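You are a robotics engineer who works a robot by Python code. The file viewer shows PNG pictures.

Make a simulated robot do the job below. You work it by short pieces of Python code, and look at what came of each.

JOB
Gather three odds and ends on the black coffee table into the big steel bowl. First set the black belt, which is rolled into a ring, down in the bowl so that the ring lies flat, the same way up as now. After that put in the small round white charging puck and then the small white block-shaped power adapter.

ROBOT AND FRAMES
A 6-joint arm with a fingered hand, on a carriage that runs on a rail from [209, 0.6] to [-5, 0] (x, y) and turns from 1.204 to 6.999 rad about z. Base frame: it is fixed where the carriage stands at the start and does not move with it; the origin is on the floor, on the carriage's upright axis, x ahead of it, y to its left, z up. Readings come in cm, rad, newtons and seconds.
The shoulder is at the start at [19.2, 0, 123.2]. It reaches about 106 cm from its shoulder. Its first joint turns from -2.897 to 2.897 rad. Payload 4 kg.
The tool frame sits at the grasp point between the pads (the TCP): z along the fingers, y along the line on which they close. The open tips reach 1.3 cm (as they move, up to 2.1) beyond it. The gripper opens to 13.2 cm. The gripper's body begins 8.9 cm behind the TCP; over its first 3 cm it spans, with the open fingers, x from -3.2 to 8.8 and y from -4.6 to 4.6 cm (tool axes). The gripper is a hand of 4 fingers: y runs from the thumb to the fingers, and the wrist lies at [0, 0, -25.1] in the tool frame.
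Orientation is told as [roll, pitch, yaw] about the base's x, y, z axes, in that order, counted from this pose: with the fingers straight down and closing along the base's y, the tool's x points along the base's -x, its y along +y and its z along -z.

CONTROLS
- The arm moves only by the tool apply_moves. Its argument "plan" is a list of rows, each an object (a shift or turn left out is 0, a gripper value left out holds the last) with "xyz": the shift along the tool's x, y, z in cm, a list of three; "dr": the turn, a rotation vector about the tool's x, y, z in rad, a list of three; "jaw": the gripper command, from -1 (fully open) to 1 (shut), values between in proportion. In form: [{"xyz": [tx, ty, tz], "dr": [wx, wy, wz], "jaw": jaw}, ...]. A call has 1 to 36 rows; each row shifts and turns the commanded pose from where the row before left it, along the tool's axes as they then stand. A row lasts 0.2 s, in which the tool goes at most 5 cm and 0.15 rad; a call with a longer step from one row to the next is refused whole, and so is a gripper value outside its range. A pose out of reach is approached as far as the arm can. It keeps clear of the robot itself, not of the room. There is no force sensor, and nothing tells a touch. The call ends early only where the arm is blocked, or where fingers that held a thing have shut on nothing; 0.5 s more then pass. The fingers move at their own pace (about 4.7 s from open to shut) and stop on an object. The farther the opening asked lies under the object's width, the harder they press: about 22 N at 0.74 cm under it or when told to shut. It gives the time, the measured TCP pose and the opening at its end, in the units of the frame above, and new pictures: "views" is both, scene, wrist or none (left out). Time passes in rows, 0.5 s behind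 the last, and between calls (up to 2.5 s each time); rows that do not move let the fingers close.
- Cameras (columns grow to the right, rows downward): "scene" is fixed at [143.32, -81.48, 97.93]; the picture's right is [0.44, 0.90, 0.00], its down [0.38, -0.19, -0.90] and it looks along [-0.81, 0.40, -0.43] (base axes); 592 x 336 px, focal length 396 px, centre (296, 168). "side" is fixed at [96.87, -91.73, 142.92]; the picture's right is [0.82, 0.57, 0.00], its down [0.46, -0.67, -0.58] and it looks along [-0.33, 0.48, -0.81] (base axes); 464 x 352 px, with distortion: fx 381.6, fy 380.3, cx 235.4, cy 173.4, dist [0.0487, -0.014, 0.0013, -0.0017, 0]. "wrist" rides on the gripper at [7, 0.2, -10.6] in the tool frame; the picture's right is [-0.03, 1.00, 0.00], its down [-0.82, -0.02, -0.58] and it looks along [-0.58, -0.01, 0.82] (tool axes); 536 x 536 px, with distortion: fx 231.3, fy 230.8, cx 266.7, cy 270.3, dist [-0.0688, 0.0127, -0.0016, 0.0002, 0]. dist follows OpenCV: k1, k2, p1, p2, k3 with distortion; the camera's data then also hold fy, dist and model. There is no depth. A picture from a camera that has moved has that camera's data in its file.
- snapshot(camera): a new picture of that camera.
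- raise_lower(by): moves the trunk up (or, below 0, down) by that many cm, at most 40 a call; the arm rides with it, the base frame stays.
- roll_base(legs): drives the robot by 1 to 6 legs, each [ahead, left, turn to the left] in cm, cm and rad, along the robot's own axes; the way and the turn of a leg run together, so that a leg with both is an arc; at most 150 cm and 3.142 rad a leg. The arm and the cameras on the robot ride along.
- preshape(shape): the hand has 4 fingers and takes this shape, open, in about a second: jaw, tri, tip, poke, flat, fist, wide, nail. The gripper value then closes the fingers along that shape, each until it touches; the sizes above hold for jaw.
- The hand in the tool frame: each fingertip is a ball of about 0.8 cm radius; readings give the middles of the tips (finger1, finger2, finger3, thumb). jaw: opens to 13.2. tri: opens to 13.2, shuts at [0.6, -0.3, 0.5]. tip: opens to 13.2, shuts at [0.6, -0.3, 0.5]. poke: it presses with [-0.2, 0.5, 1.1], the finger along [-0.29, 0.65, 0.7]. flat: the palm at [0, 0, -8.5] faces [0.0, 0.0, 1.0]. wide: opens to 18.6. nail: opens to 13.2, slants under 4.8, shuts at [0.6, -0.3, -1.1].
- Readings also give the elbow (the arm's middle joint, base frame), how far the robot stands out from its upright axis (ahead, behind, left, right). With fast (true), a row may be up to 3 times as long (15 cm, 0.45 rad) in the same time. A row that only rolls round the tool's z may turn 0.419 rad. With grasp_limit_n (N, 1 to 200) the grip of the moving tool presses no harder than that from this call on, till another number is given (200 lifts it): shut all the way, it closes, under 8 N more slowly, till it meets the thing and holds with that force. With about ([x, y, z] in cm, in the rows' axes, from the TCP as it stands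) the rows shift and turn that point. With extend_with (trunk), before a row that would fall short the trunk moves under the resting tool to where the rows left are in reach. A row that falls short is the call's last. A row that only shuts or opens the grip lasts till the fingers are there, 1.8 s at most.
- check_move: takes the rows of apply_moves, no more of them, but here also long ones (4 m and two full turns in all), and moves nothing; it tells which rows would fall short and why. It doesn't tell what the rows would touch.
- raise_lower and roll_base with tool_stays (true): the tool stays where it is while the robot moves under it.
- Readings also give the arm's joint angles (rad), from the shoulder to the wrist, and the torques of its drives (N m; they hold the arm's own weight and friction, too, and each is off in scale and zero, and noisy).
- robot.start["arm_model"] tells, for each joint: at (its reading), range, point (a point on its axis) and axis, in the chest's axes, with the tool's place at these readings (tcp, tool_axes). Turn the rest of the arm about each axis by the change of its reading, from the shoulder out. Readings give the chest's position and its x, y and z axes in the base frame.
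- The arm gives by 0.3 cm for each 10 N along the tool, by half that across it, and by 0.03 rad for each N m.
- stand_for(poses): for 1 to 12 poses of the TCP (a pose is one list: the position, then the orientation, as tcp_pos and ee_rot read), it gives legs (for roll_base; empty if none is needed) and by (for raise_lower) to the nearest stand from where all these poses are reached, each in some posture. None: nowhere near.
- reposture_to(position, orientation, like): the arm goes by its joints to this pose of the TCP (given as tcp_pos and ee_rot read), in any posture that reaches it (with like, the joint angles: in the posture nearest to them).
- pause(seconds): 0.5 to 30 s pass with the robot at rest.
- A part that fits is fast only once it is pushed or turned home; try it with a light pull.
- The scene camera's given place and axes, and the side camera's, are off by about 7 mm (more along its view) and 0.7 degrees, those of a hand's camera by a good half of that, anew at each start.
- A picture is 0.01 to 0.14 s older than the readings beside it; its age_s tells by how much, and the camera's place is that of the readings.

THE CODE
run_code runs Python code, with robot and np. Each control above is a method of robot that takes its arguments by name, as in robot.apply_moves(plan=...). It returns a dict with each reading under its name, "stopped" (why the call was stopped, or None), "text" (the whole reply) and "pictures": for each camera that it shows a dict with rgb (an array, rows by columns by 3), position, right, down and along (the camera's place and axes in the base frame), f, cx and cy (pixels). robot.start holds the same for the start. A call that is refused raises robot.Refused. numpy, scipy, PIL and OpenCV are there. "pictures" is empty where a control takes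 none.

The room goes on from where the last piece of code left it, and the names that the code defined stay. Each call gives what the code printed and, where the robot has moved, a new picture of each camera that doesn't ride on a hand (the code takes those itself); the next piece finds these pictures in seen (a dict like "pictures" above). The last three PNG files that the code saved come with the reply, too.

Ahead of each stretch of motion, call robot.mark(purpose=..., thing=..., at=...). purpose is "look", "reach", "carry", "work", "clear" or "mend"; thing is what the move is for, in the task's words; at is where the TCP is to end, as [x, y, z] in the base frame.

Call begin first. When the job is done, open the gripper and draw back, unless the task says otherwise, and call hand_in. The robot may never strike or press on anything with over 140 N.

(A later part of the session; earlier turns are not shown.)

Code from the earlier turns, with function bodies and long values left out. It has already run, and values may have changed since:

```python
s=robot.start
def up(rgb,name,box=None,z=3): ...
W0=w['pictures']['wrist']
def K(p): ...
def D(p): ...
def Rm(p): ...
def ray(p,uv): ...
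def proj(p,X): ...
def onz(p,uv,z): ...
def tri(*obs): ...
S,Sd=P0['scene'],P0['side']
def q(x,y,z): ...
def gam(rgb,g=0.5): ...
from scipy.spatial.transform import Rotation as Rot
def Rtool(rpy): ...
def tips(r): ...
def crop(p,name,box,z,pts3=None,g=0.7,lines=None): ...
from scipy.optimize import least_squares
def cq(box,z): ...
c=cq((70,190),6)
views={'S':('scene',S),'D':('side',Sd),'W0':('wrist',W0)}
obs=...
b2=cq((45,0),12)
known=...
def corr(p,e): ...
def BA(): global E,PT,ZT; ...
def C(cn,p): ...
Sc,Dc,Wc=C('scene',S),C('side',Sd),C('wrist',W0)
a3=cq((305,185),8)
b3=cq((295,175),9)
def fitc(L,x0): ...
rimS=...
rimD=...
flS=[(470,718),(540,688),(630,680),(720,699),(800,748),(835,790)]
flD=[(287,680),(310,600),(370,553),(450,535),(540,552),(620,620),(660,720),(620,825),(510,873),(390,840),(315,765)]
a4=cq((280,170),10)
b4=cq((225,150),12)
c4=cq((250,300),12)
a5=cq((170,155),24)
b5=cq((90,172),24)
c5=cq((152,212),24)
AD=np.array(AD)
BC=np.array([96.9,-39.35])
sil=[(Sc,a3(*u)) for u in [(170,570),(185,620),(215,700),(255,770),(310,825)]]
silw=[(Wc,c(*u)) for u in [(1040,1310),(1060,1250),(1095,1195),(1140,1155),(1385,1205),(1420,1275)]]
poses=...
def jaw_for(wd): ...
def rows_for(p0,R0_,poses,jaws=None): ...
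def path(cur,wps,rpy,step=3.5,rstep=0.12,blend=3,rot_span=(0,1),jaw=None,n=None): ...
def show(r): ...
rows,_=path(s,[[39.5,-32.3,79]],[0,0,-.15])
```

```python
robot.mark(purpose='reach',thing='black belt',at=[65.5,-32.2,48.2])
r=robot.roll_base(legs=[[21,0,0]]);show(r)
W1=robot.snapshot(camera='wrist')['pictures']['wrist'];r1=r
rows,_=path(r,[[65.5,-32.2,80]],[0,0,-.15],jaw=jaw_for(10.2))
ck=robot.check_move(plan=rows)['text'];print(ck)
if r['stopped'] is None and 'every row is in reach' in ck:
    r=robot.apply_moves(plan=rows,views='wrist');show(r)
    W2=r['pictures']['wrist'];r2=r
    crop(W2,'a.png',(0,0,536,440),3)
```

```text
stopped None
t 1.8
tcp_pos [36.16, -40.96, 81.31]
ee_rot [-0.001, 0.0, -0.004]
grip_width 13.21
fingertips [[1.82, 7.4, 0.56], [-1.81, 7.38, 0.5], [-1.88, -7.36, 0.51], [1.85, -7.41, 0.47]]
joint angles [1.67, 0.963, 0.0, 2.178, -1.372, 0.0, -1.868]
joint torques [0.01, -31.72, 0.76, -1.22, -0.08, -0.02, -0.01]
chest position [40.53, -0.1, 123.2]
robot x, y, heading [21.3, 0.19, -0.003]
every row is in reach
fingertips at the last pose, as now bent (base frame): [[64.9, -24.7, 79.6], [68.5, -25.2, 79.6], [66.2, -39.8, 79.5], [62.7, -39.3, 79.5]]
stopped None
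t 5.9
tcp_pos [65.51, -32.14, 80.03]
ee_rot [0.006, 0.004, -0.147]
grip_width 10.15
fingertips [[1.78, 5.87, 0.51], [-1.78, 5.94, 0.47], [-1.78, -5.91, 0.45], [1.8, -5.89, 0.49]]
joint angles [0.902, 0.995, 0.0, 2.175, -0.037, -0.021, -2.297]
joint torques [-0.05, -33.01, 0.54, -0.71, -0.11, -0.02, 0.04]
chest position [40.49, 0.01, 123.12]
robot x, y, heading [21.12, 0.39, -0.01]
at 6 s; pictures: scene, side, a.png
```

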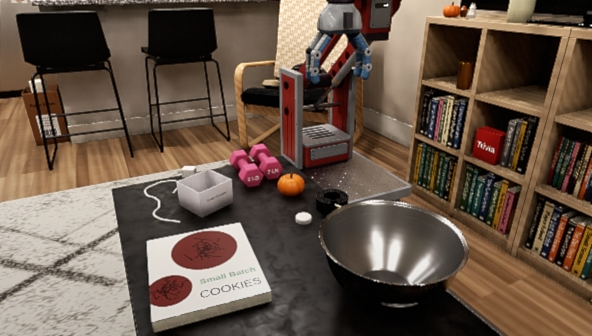

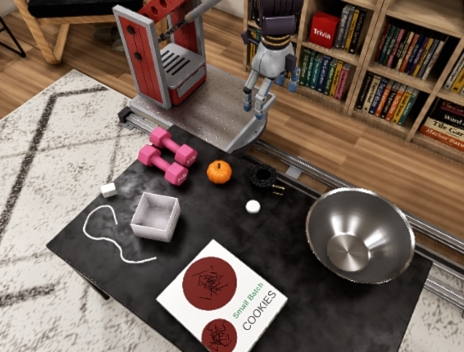

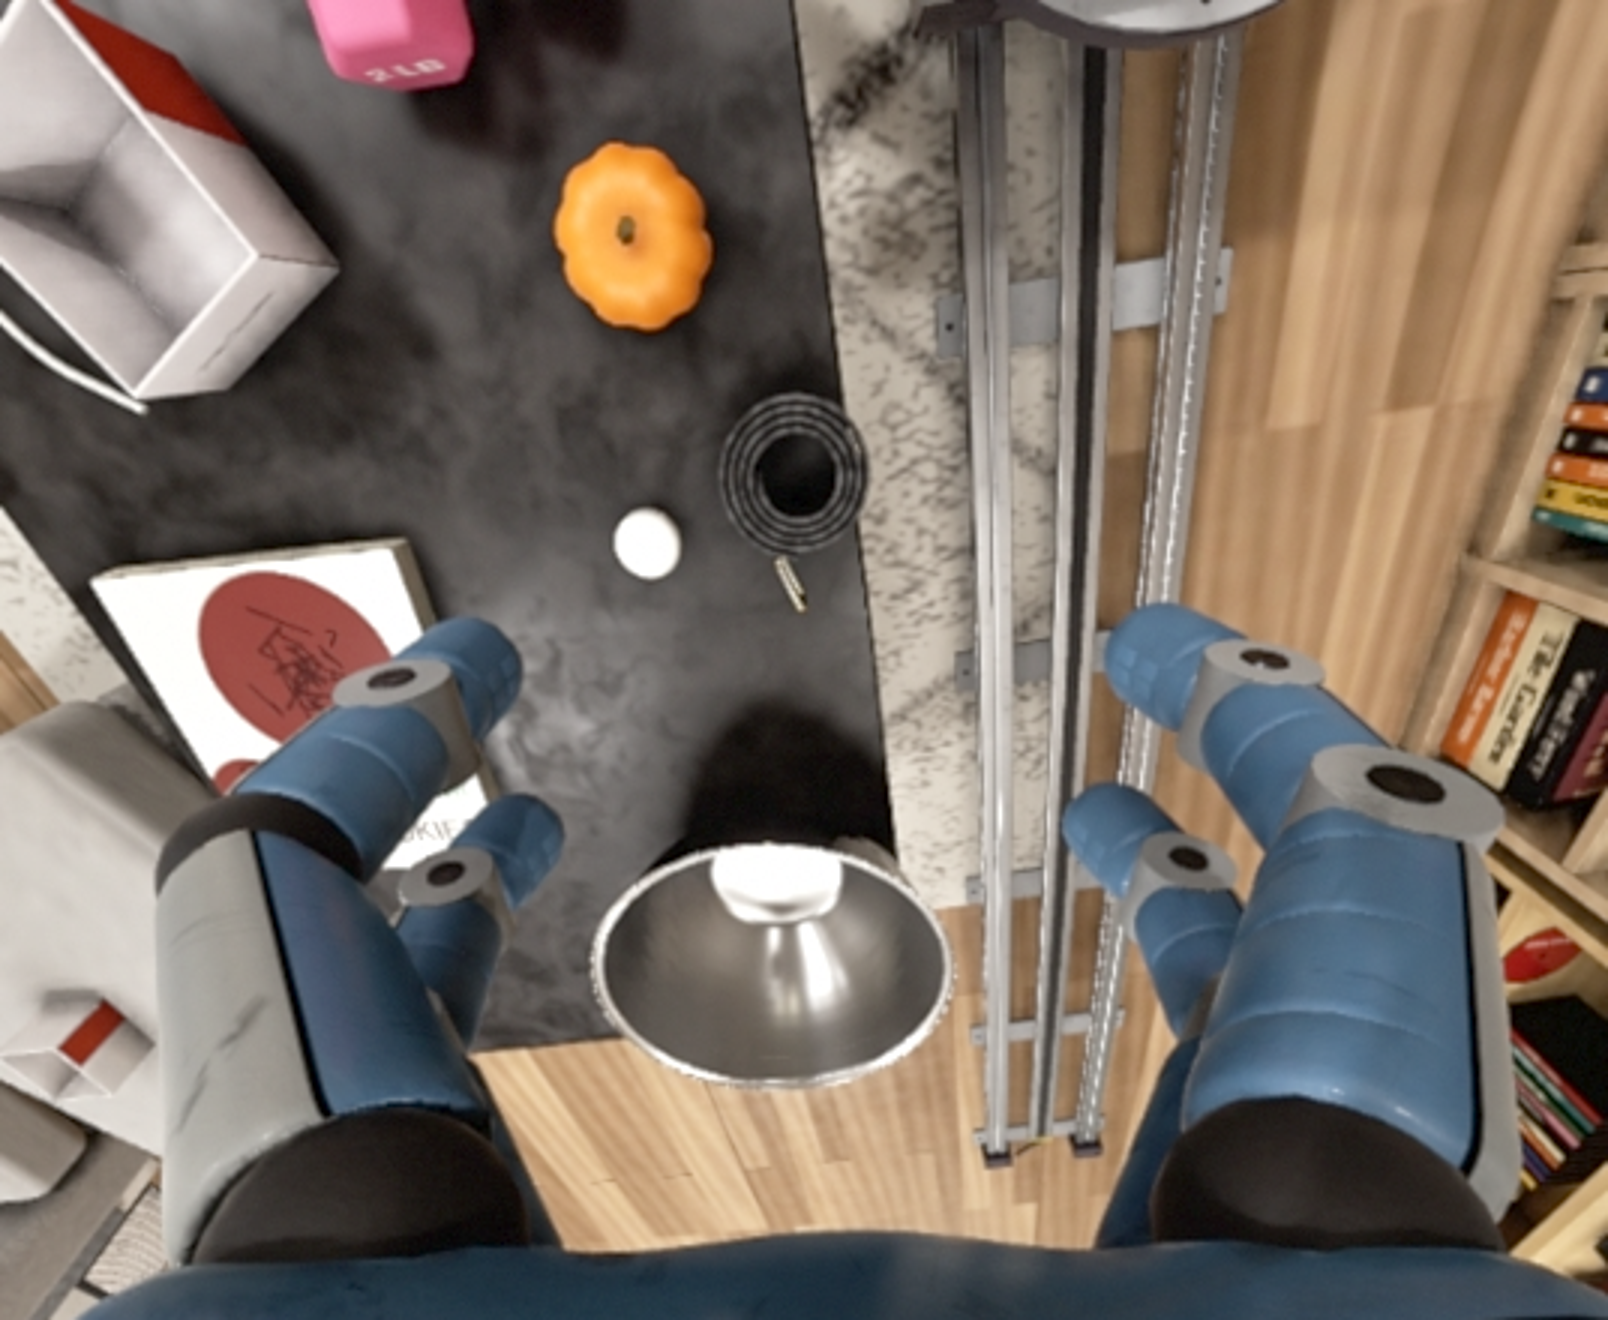

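```python
seen2=dict(seen)
views['W2']=('wrist',W2)
for n,uv in {'puck':(646,543),'belt':(795,475),'stem':(625,233),'bk1':(390,548),'bk3':(90,581),'bx2':(256,256),'bx3':(135,396),'bx3b':(227,390),'cord1':(146,410)}.items():
    print(n,(proj(C('wrist',W2),PT[n])[0]-q(*uv,3)).round(1))
    obs[n]['W2']=q(*uv,3)
BA()
r=robot.raise_lower(by=-20);show(r)
W3=robot.snapshot(camera='wrist')['pictures']['wrist'];r3=r
crop(W3,'a.png',(0,0,536,440),3)
crop(C('scene',seen2['scene']),'b.png',(295,20,385,95),11,tips(r2))
crop(C('side',seen2['side']),'c.png',(230,55,310,130),11,tips(r2))
```

```text
puck [-0.7  1.2]
belt [-0.7  0.1]
stem [-1.4 -2.8]
bk1 [-0.6  0.2]
bk3 [-0.   0.7]
bx2 [ 0.2 -0.8]
bx3 [0.3 1.6]
bx3b [ 0.1 -0.6]
cord1 [0.9 0.6]
rms 0.4945215189169868 max 1.3795544030305962 ZT 44.88543087081271 0.19574306339793743
[[ 0.046 -0.359  0.092 -0.014 -0.003 -0.005]
 [ 0.007  0.369  0.485  0.     0.002 -0.012]
 [ 0.023 -0.065  0.337  0.001 -0.003  0.004]]
puck [ 67.96 -41.94  46.27] [0.2  0.19 0.21]
belt [ 65.31 -32.1   48.32] [0.2  0.19 0.21]
stem [ 53.29 -37.83  51.08] [0.2  0.17 0.19]
bk1 [ 64.98 -57.41  47.3 ] [0.2  0.18 0.21]
bk2 [ 89.96 -60.06  47.3 ] [0.22 0.22 0.23]
bk3 [ 62.93 -78.46  47.29] [0.21 0.19 0.22]
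tc1 [ 27.2  -83.57  44.79] [0.23 0.17 0.2 ]
tc2 [ 27.05 -29.08  44.84] [0.22 0.21 0.2 ]
bx1 [ 41.83 -58.13  51.88] [0.21 0.16 0.17]
bx2 [ 50.92 -54.47  51.9 ] [0.2  0.16 0.17]
bx3 [ 54.82 -64.06  51.89] [0.2  0.17 0.18]
bx4 [ 45.71 -67.87  51.92] [0.23 0.16 0.19]
bx3b [ 54.89 -64.19  44.92] [0.21 0.18 0.2 ]
cord1 [ 54.87 -69.6   45.13] [0.21 0.18 0.21]
cord2 [ 38.81 -68.28  45.15] [0.26 0.18 0.22]
plat [19.43 19.32 28.22] [0.27 0.33 0.31]
stopped None
t 8.9
tcp_pos [65.51, -32.23, 60.03]
ee_rot [0.006, 0.002, -0.147]
grip_width 10.15
fingertips [[1.78, 5.87, 0.51], [-1.78, 5.94, 0.47], [-1.78, -5.91, 0.45], [1.8, -5.89, 0.49]]
joint angles [1.157, 0.991, 0.0, 2.323, -0.007, -0.166, -2.58]
joint torques [-1.09, -29.97, 0.68, 0.52, 0.09, -0.02, -0.03]
chest position [51.58, -0.15, 103.11]
robot x, y, heading [21.12, 0.39, -0.01]
at 9 s; pictures: scene, side, a.png, b.png, c.png
```

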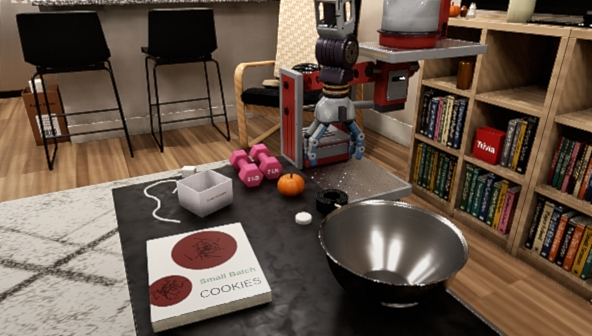

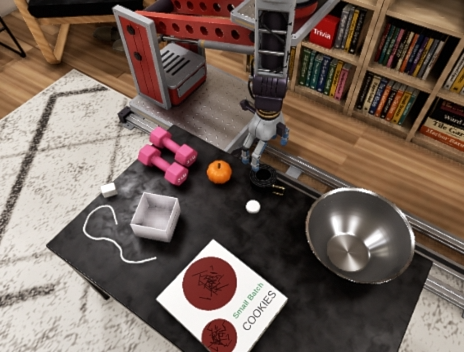

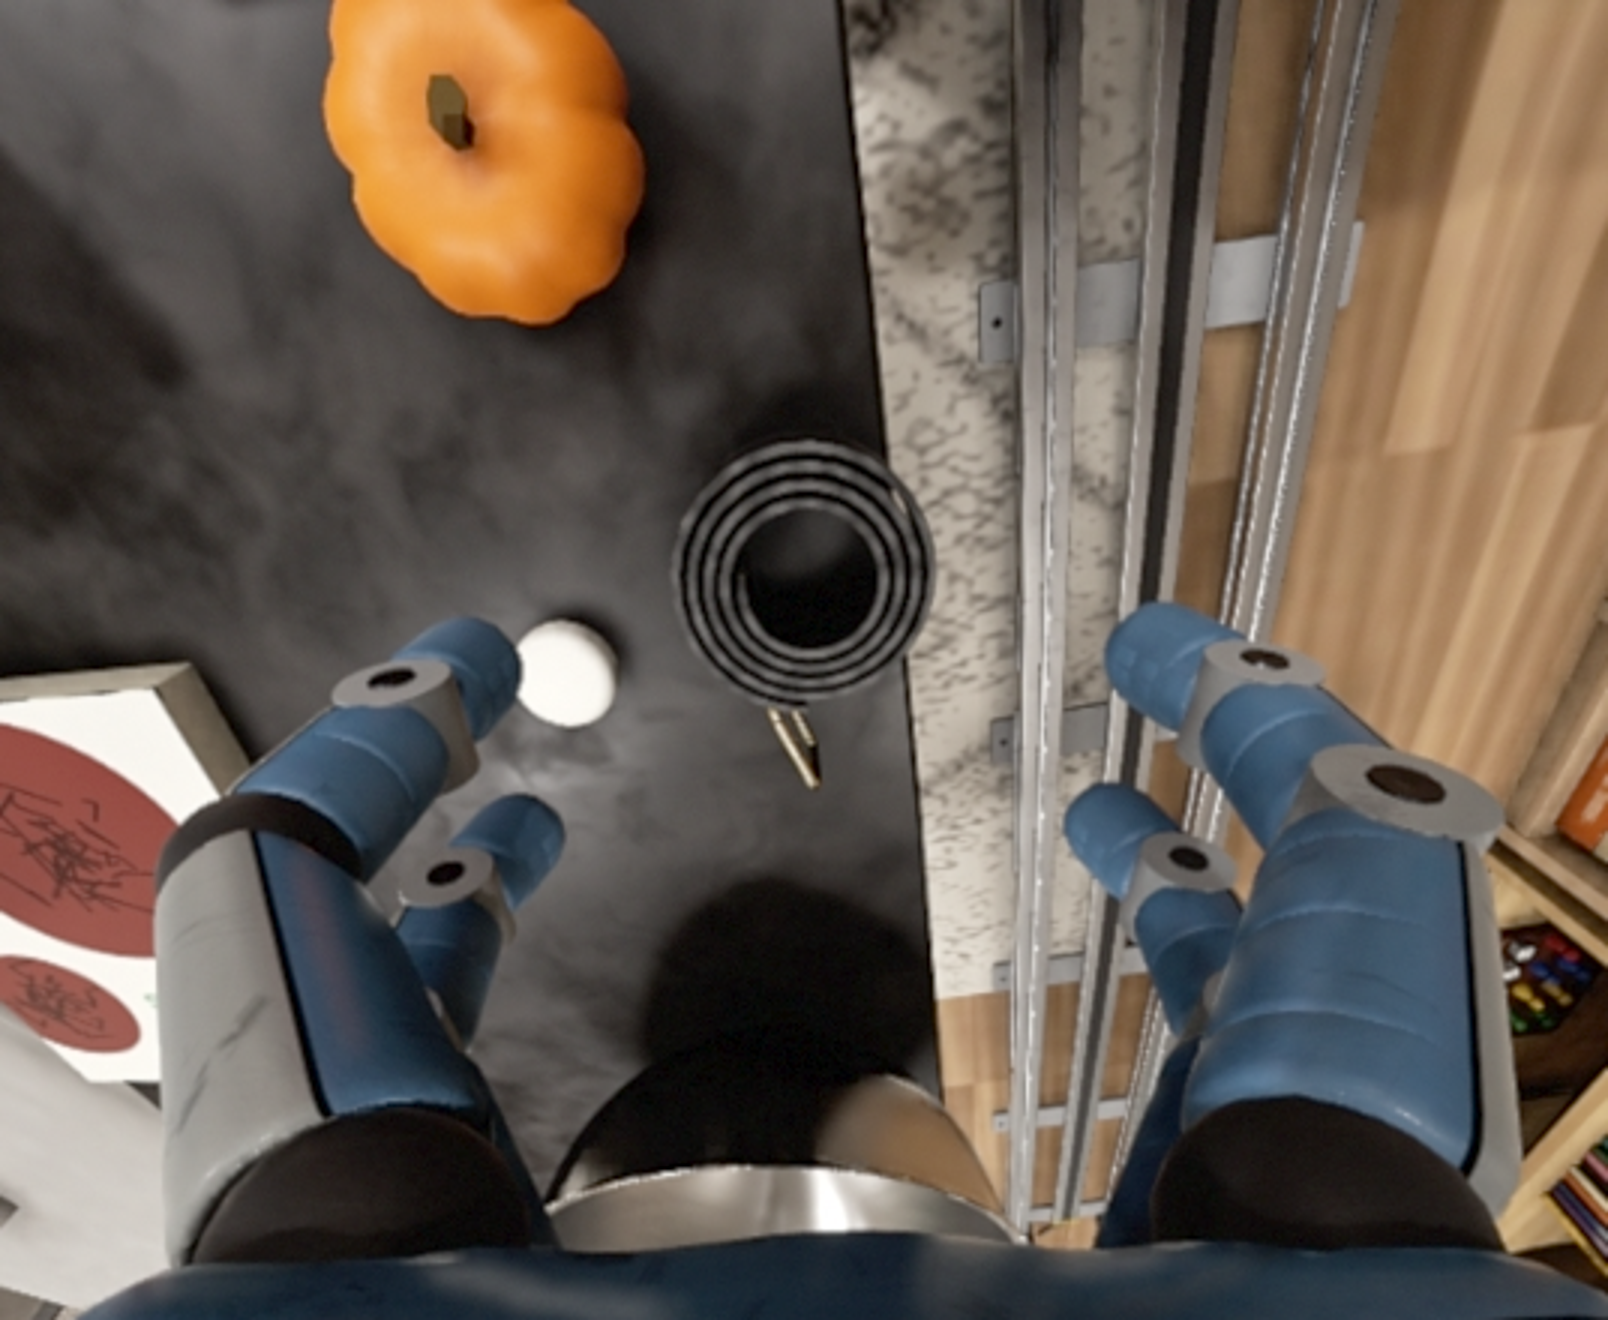

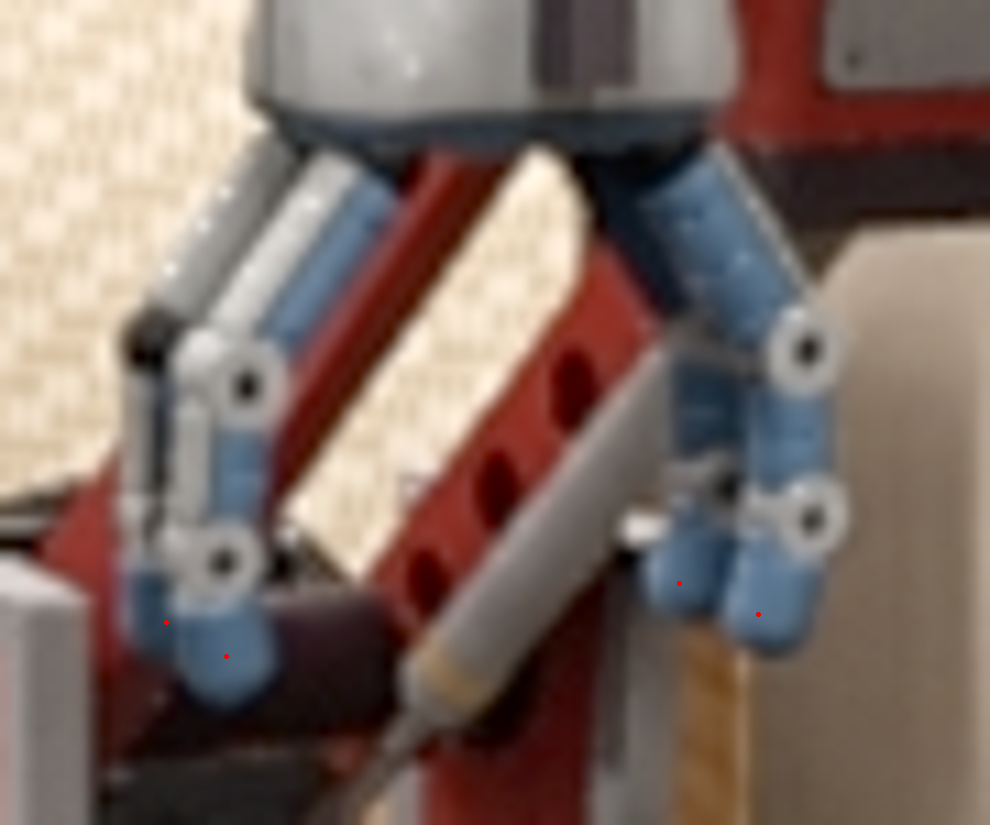

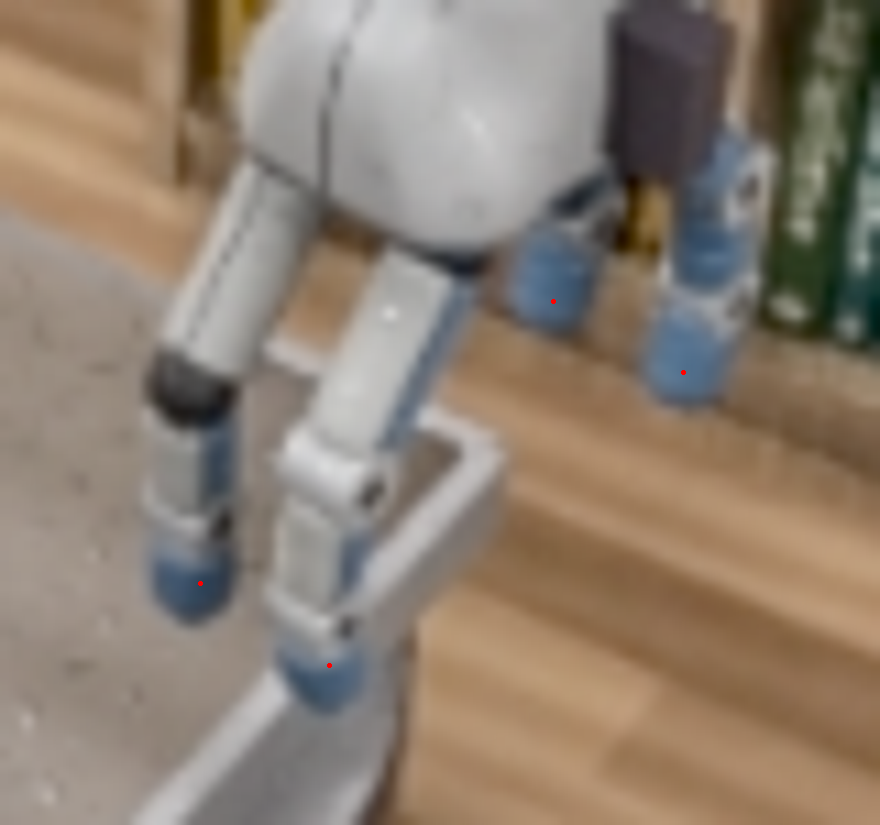

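```python
views['W3']=('wrist',W3)
for n,uv in {'puck':(563,673),'belt':(808,577),'stem':(446,97),'bk1':(153,688)}.items():
    print(n,(proj(C('wrist',W3),PT[n])[0]-q(*uv,3)).round(1))
    obs[n]['W3']=q(*uv,3)
T2=tips(r2);a6=cq((295,20),11);b6=cq((230,55),11)
known+=[('S',T2[0],a6(685,575)),('S',T2[1],a6(767,612)),('S',T2[2],a6(226,658)),('D',T2[0],b6(553,295)),('D',T2[1],b6(684,368)),('D',T2[2],b6(324,672)),('D',T2[3],b6(192,584))]
BA()
Sc,Dc,Wc=C('scene',S),C('side',Sd),C('wrist',W0);W3c=C('wrist',W3);W2c=C('wrist',W2)
out=[(672,580),(685,515),(730,462),(805,438),(870,457),(915,500),(936,570),(918,642),(868,686),(790,708),(740,696),(695,655)]
O=np.array([onz(W3c,q(*u,3),PT['belt'][2]) for u in out]);print(O.round(2))
o=least_squares(lambda x:np.linalg.norm(O[:,:2]-x[:2],axis=1)-x[2],[65,-32,4]);print(o.x,o.fun.round(2))
print('buckle',onz(W3c,q(772,711,3),48.4),onz(W3c,q(814,787,3),48.4))
rimW=[(591,970),(630,885),(700,850),(775,840),(870,860),(935,915),(956,975),(915,1050),(790,1088),(680,1070),(615,1025)]
print(fitc([(Sc,a3(*u)) for u in rimS]+[(Dc,b3(*u)) for u in rimD]+[(W2c,q(*u,3)) for u in rimW],[95,-40,55,13]))
flW=[(711,872),(728,908),(775,923),(825,908),(843,875)]
print(fitc([(Sc,a3(*u)) for u in flS]+[(Dc,b3(*u)) for u in flD]+[(W2c,q(*u,3)) for u in flW],[95,-40,45,5]))
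silw=[(W3c,q(*u,3)) for u in [(552,1195),(580,1145),(620,1100),(665,1065),(720,1040),(900,1078),(945,1112),(980,1165),(1005,1215)]]
for z in np.arange(45,56,.5):
    print(z,[round(float(np.linalg.norm(onz(p,uv,z)[:2]-BC)),1) for p,uv in silw])
```

```text
puck [-3.3  1.5]
belt [-3.6  0.6]
stem [-6.6  1.9]
bk1 [-4.  -0.4]
rms 0.6621214542974186 max 2.2291313068610323 ZT 44.63287470092957 0.1643138208056999
[[-0.049  0.077  0.221 -0.018 -0.005 -0.001]
 [ 0.013  0.846  0.634 -0.005  0.002 -0.011]
 [-0.3   -0.087  0.238 -0.001 -0.012 -0.001]]
puck [ 67.82 -41.67  46.06] [0.13 0.13 0.15]
belt [ 65.21 -31.86  48.23] [0.13 0.13 0.15]
stem [ 53.13 -37.59  50.94] [0.13 0.12 0.14]
bk1 [ 64.97 -57.17  47.01] [0.13 0.13 0.14]
bk2 [ 89.88 -59.84  47.01] [0.15 0.16 0.16]
bk3 [ 62.87 -78.25  46.96] [0.14 0.15 0.16]
tc1 [ 27.08 -83.35  44.47] [0.17 0.14 0.17]
tc2 [ 26.92 -28.79  44.67] [0.18 0.17 0.18]
bx1 [ 41.73 -57.96  51.67] [0.16 0.13 0.14]
bx2 [ 50.82 -54.32  51.73] [0.14 0.12 0.14]
bx3 [ 54.73 -63.89  51.67] [0.14 0.13 0.14]
bx4 [ 45.66 -67.69  51.7 ] [0.19 0.13 0.16]
bx3b [ 54.8  -63.98  44.67] [0.15 0.14 0.17]
cord1 [ 54.79 -69.38  44.86] [0.15 0.14 0.17]
cord2 [ 38.7  -68.06  44.89] [0.22 0.15 0.19]
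plat [19.13 19.9  28.44] [0.22 0.26 0.28]
[[ 64.55 -36.12  48.23]
 [ 62.69 -35.21  48.23]
 [ 61.47 -33.53  48.23]
 [ 61.21 -31.26  48.23]
 [ 62.03 -29.46  48.23]
 [ 63.45 -28.25  48.23]
 [ 65.67 -27.75  48.23]
 [ 68.   -28.51  48.23]
 [ 69.33 -30.36  48.23]
 [ 69.7  -33.2   48.23]
 [ 68.93 -34.85  48.23]
 [ 67.16 -36.03  48.23]]
[ 65.51210434 -32.03114069   4.30126811] [-0.1  -0.06  0.01  0.07  0.03  0.01 -0.02  0.02 -0.13  0.04  0.13  0.02]
buckle [ 69.61958767 -33.83156553  48.4       ] [ 73.06122856 -32.86652189  48.4       ]
(array([ 96.81, -38.99,  57.01,  13.22]), array([-0.09, -0.02,  0.17,  0.25,  0.48,  0.39, -0.07, -0.1 ,  0.35,
        0.24,  0.28,  0.08,  0.03, -0.09, -0.18, -0.11, -0.08, -0.22,
       -0.15, -0.11, -0.29,  0.  ,  0.01,  0.13, -0.04,  0.1 , -0.12,
        0.03,  0.  ,  0.02, -0.06, -0.4 , -0.1 ,  0.35, -0.25, -0.27,
       -0.17]))
(array([ 96.86, -39.08,  44.85,   5.53]), array([-0.21, -0.08,  0.14,  0.22,  0.02, -0.17,  0.08, -0.02, -0.18,
       -0.14,  0.04, -0.1 , -0.13, -0.18, -0.  ,  0.08,  0.07,  0.04,
        0.1 , -0.04,  0.17,  0.29]))
45.0 [22.7, 15.4, 9.9, 6.7, 5.3, 8.3, 12.2, 18.7, 26.9]
45.5 [21.7, 14.7, 9.6, 6.8, 5.9, 8.2, 11.8, 18.0, 25.8]
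46.0 [20.8, 14.1, 9.3, 7.0, 6.4, 8.2, 11.4, 17.2, 24.8]
46.5 [19.9, 13.4, 9.1, 7.3, 7.0, 8.3, 11.1, 16.5, 23.8]
47.0 [19.0, 12.9, 9.0, 7.6, 7.6, 8.4, 10.8, 15.8, 22.7]
47.5 [18.1, 12.4, 8.9, 8.0, 8.3, 8.7, 10.7, 15.1, 21.8]
48.0 [17.2, 11.9, 8.9, 8.4, 8.9, 8.9, 10.5, 14.5, 20.8]
48.5 [16.4, 11.5, 9.0, 8.9, 9.5, 9.3, 10.5, 13.9, 19.9]
49.0 [15.6, 11.1, 9.2, 9.4, 10.2, 9.7, 10.5, 13.4, 18.9]
49.5 [14.9, 10.9, 9.5, 9.9, 10.8, 10.1, 10.6, 13.0, 18.1]
50.0 [14.2, 10.7, 9.8, 10.5, 11.4, 10.5, 10.7, 12.6, 17.2]
50.5 [13.5, 10.6, 10.1, 11.0, 12.1, 11.0, 10.9, 12.2, 16.4]
51.0 [12.9, 10.5, 10.5, 11.6, 12.8, 11.6, 11.2, 12.0, 15.7]
51.5 [12.4, 10.6, 11.0, 12.3, 13.4, 12.1, 11.6, 11.8, 15.0]
52.0 [12.0, 10.8, 11.5, 12.9, 14.1, 12.7, 12.0, 11.8, 14.3]
52.5 [11.7, 11.0, 12.1, 13.5, 14.7, 13.3, 12.4, 11.8, 13.8]
53.0 [11.5, 11.3, 12.6, 14.2, 15.4, 13.9, 12.9, 11.9, 13.3]
53.5 [11.3, 11.7, 13.2, 14.8, 16.1, 14.5, 13.4, 12.1, 12.9]
54.0 [11.3, 12.1, 13.9, 15.5, 16.7, 15.2, 13.9, 12.3, 12.7]
54.5 [11.4, 12.6, 14.5, 16.2, 17.4, 15.8, 14.5, 12.7, 12.5]
55.0 [11.6, 13.2, 15.2, 16.8, 18.1, 16.5, 15.1, 13.1, 12.4]
55.5 [11.9, 13.8, 15.8, 17.5, 18.7, 17.2, 15.8, 13.5, 12.5]
at 9 s; pictures: none, as the robot has not moved
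```

```python
robot.mark(purpose='reach',thing='black belt',at=[65.55,-32.05,47.35])
rows,_=path(r,[[65.55,-32.05,47.35]],[0,0,-.147],step=2.6)
rows+=[{'jaw':1}]
r=robot.apply_moves(plan=rows,views='wrist',grasp_limit_n=14);show(r)
W4=r['pictures']['wrist'];r4=r
crop(W4,'a.png',(0,0,536,440),3)
def snap(cn): return C(cn,robot.snapshot(camera=cn)['pictures'][cn])
crop(snap('scene'),'b.png',(285,150,385,235),10,tips(r),g=.55)
```

```text
stopped None
t 13.1
tcp_pos [65.52, -32.26, 47.34]
ee_rot [0.0, 0.001, -0.153]
grip_width 7.33
fingertips [[1.87, 4.45, 0.49], [-1.81, 4.71, 0.48], [-1.8, -4.68, 0.48], [1.93, -4.27, 0.43]]
joint angles [1.157, 1.321, 0.0, 2.114, -0.003, -0.293, -2.58]
joint torques [-0.22, -32.9, 0.8, 2.09, -0.06, 0.03, 0.02]
chest position [51.58, -0.15, 103.11]
robot x, y, heading [21.12, 0.39, -0.01]
at 13 s; pictures: scene, side, a.png, b.png
```

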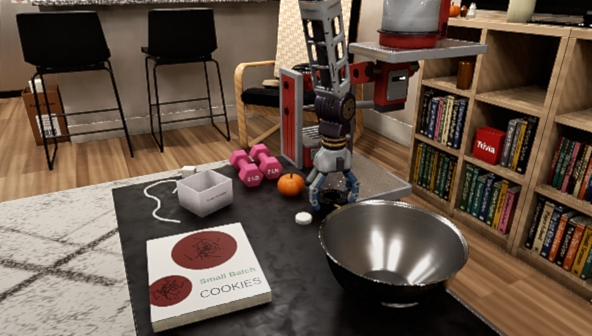

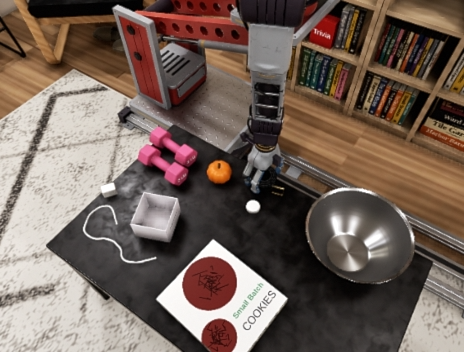

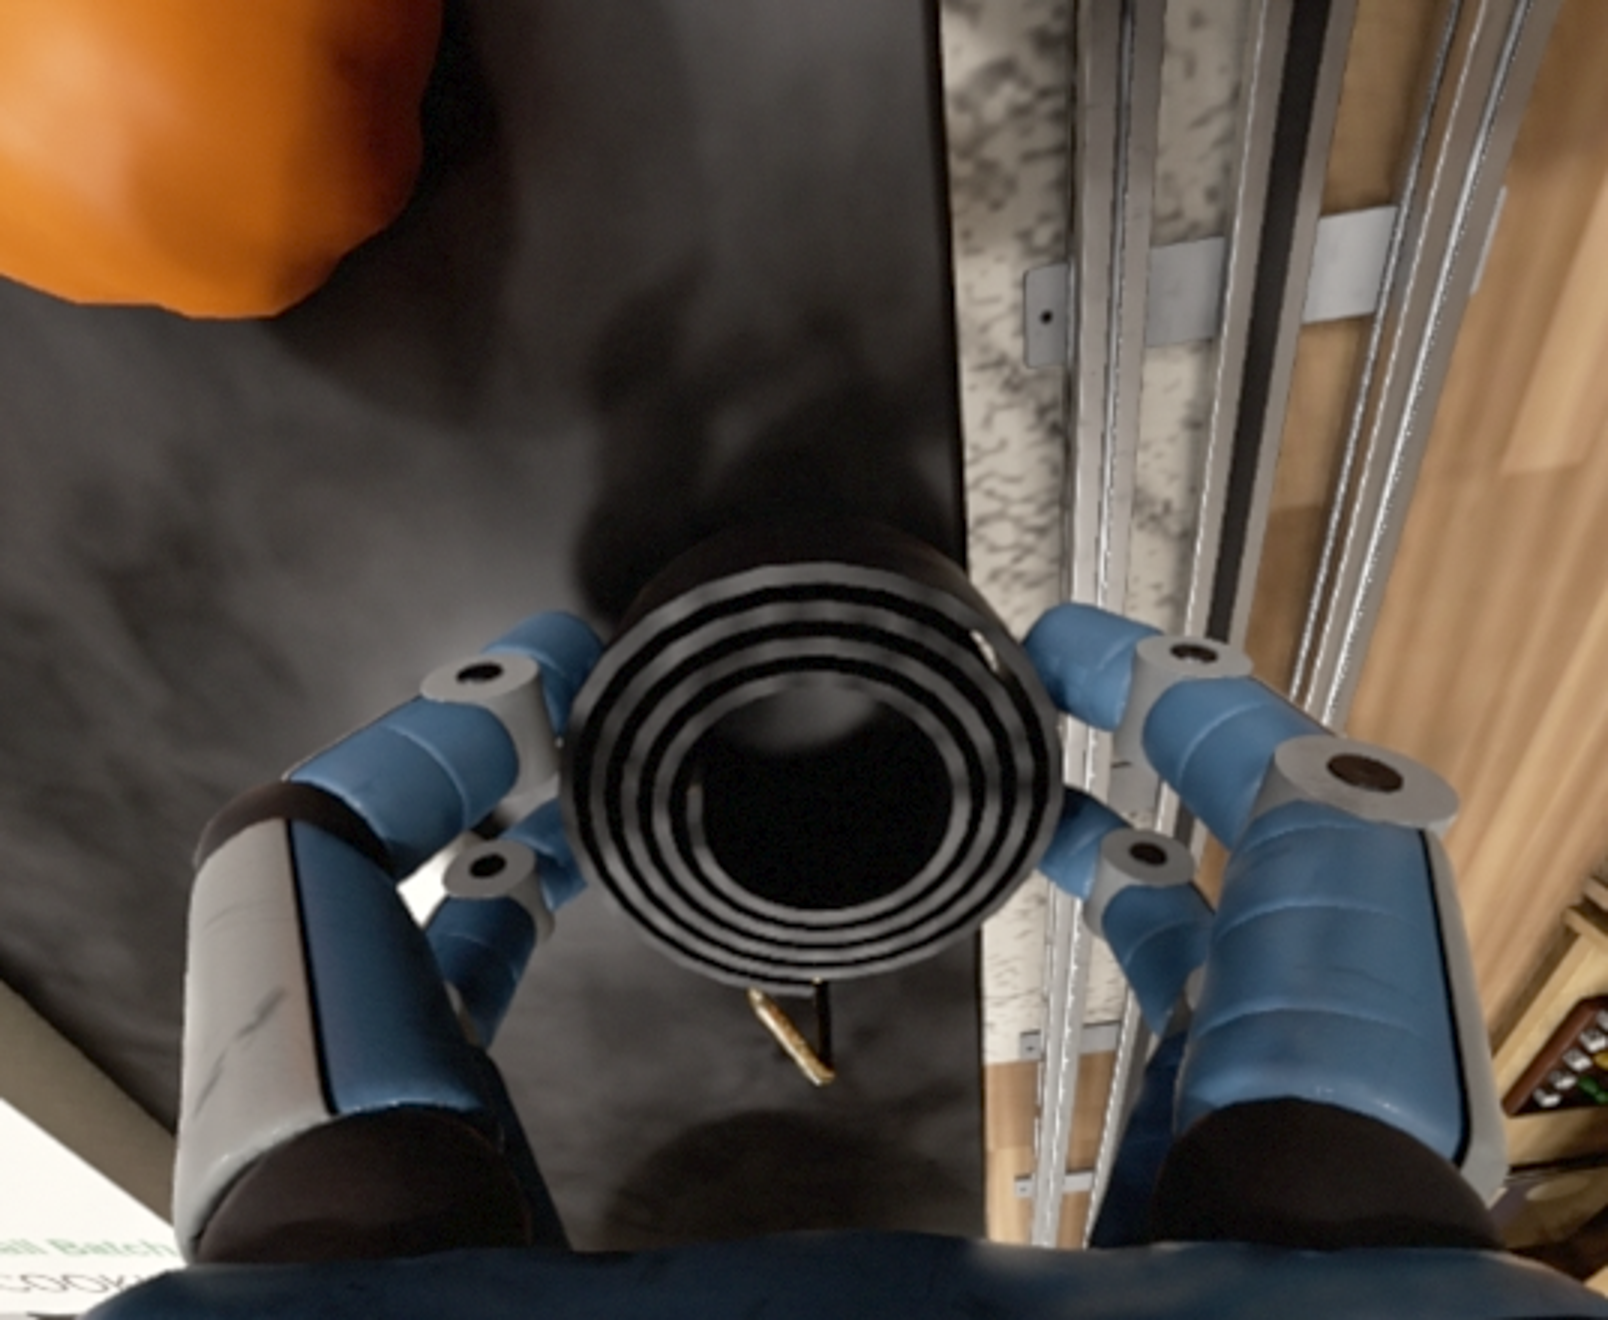

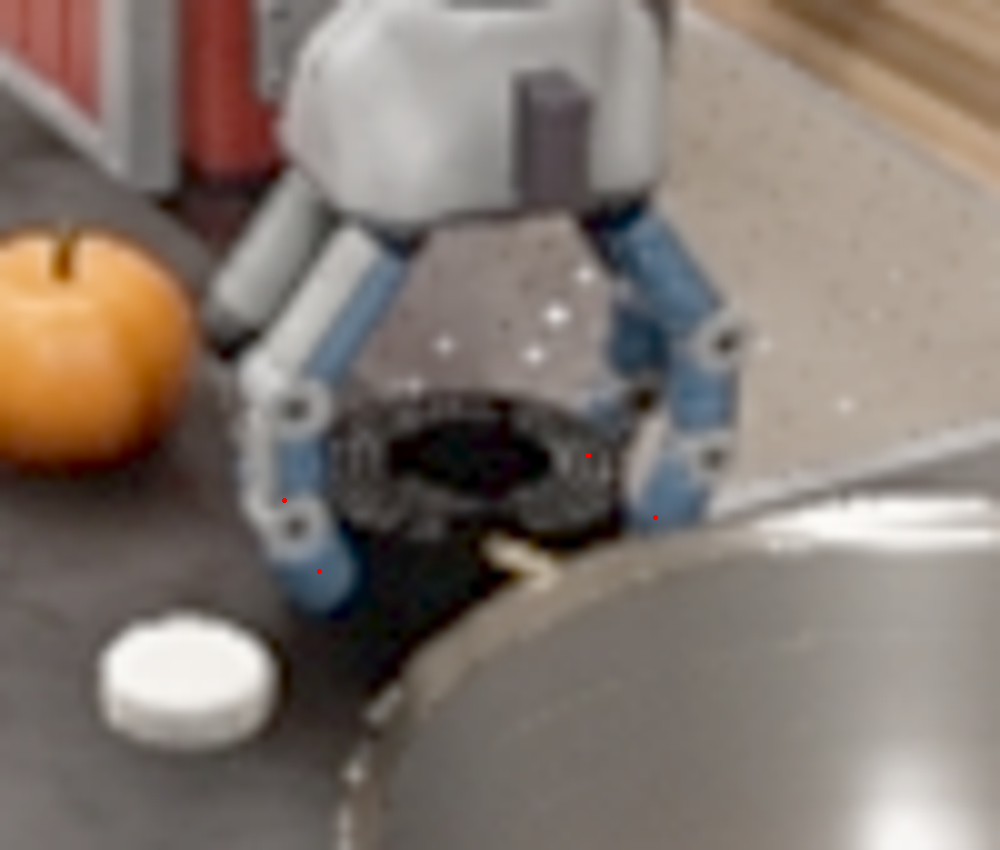

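```python
BC=np.array([96.85,-39.1])
robot.mark(purpose='carry',thing='black belt',at=[95.15,-38.85,47.9])
rows,_=path(r,[[65.5,-32.25,64],[95.15,-38.85,64],[95.15,-38.85,57]],[0,0,-.15],blend=7,jaw=1)
ck=robot.check_move(plan=rows+[{'xyz':[0,0,9.5]}])['text'];print(len(rows),ck)
if 'every row is in reach' in ck:
    r=robot.apply_moves(plan=rows,views='wrist');show(r)
    W5=r['pictures']['wrist'];r5=r
    def circ(c,R,z): 
        t=np.linspace(0,2*np.pi,60);return np.c_[c[0]+R*np.cos(t),c[1]+R*np.sin(t),np.full(60,z)]
    crop(C('wrist',W5),'a.png',(0,0,536,440),3,lines=[circ(BC,5.45,45),circ(BC,13.2,57.1)])
    crop(snap('scene'),'b.png',(305,150,485,325),6,tips(r),g=.55)
    crop(snap('side'),'c.png',(295,150,435,295),7,tips(r),g=.55)
```

```text
17 every row is in reach
fingertips at the last pose, as now bent (base frame): [[94.1, -34.1, 47.1], [97.7, -34.2, 47.1], [96.3, -43.6, 47.1], [92.7, -42.7, 47.1]]
stopped None
t 16.9
tcp_pos [95.35, -38.33, 57.24]
ee_rot [-0.002, 0.0, -0.153]
grip_width 7.34
fingertips [[1.87, 4.45, 0.49], [-1.81, 4.71, 0.48], [-1.8, -4.68, 0.48], [1.93, -4.27, 0.43]]
joint angles [0.714, 1.173, 0.0, 1.597, -0.002, 0.37, -2.135]
joint torques [0.05, -41.39, 0.73, -5.35, 0.08, -0.08, -0.02]
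chest position [51.58, -0.15, 103.11]
robot x, y, heading [21.12, 0.39, -0.01]
at 17 s; pictures: scene, side, a.png, b.png, c.png
```

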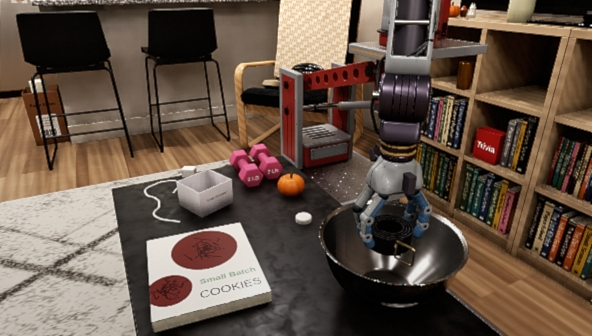

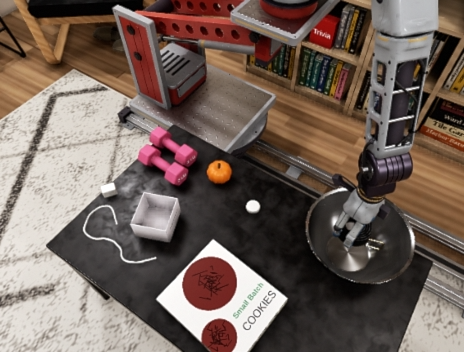

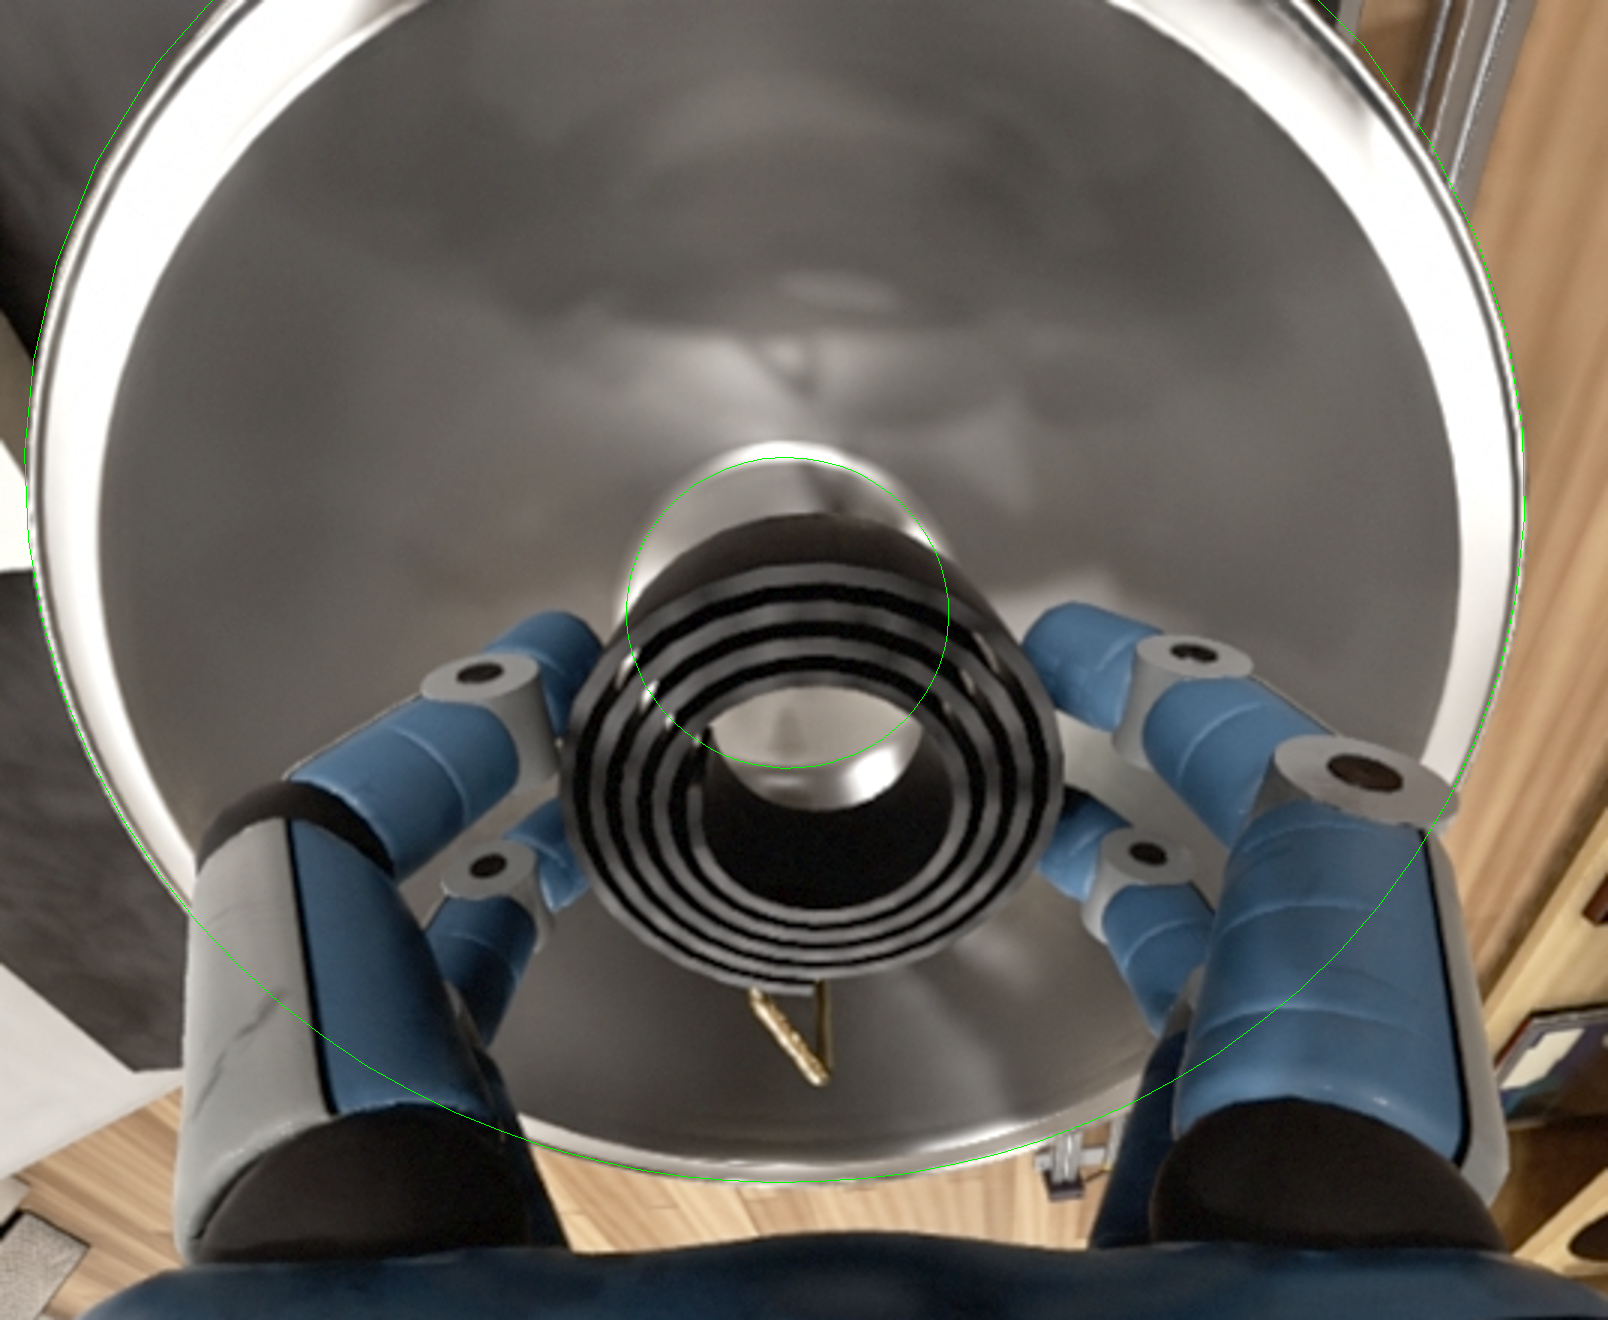

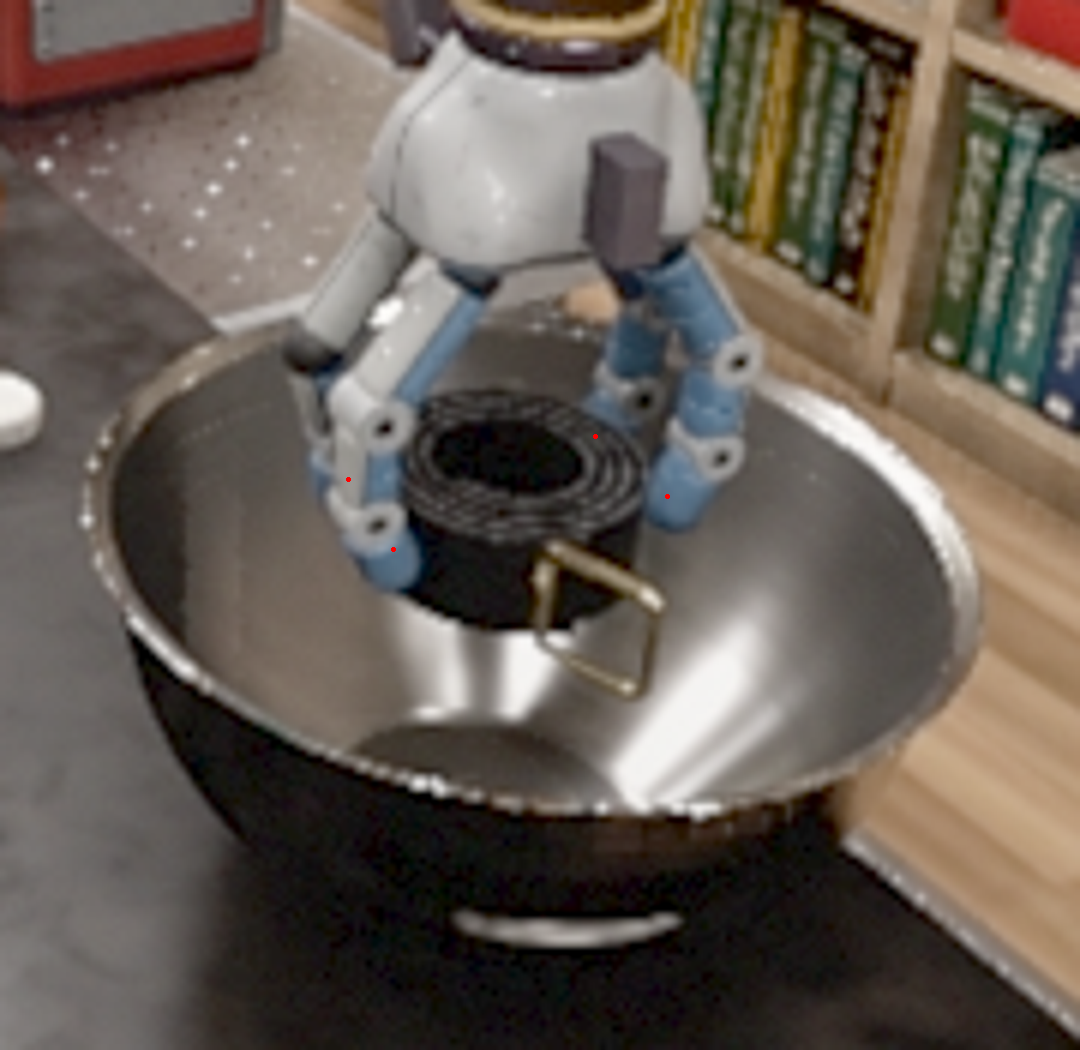

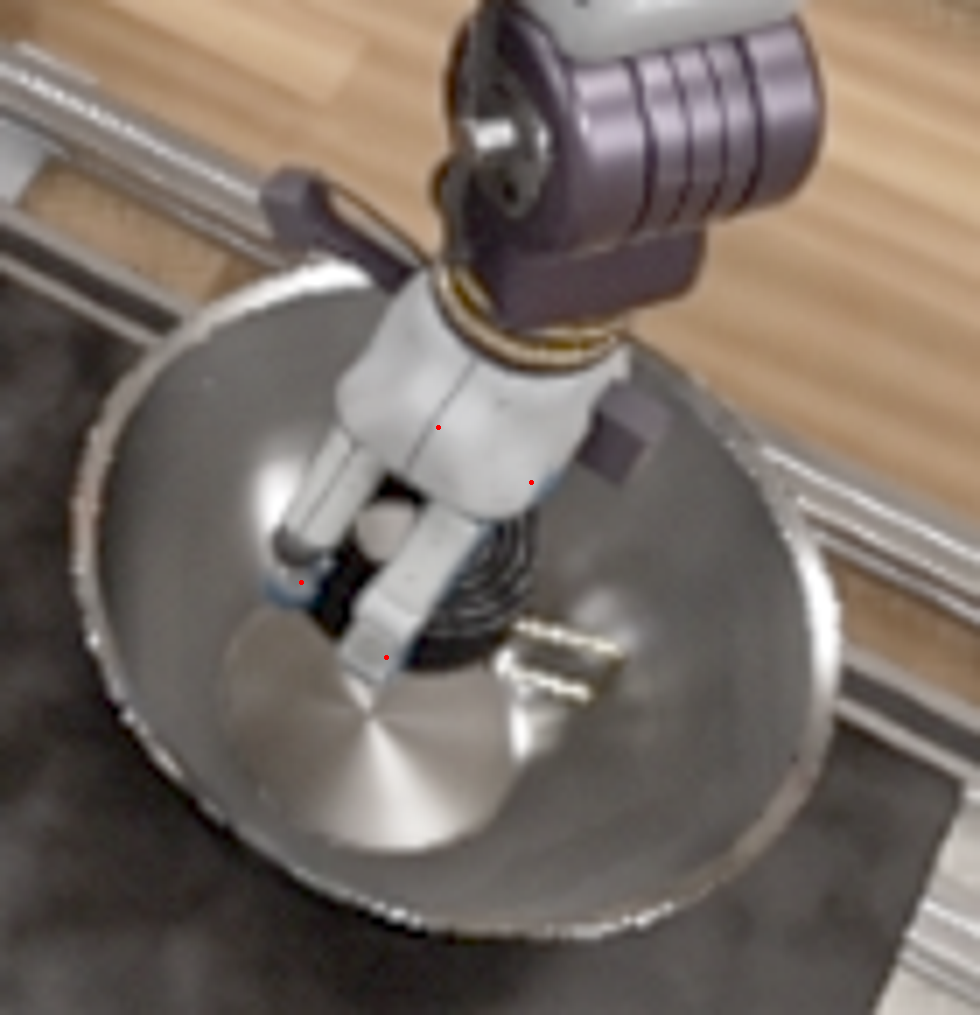

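```python
robot.mark(purpose='carry',thing='black belt',at=[95.1,-38.8,47.9])
rows,_=path(r,[[95.1,-38.8,47.9]],[0,0,-.153],step=1.7,jaw=1)
r=robot.apply_moves(plan=rows,views='wrist');show(r)
W6=r['pictures']['wrist'];r6=r
crop(C('wrist',W6),'a.png',(0,0,536,440),3,lines=[circ(BC,5.45,45)])
crop(snap('scene'),'b.png',(305,150,485,325),6,tips(r),g=.55)
crop(snap('side'),'c.png',(295,150,435,295),7,tips(r),g=.55)
```

```text
stopped None
t 19.0
tcp_pos [95.12, -39.31, 48.21]
ee_rot [-0.002, 0.0, -0.153]
grip_width 7.26
fingertips [[1.87, 4.45, 0.49], [-1.81, 4.71, 0.48], [-1.8, -4.68, 0.48], [1.93, -4.27, 0.43]]
joint angles [0.726, 1.372, 0.0, 1.436, -0.003, 0.332, -2.147]
joint torques [1.13, -31.3, 0.74, -2.66, -0.07, -0.48, -0.02]
chest position [51.54, -0.13, 103.13]
robot x, y, heading [21.12, 0.39, -0.01]
at 19 s; pictures: scene, side, a.png, b.png, c.png
```

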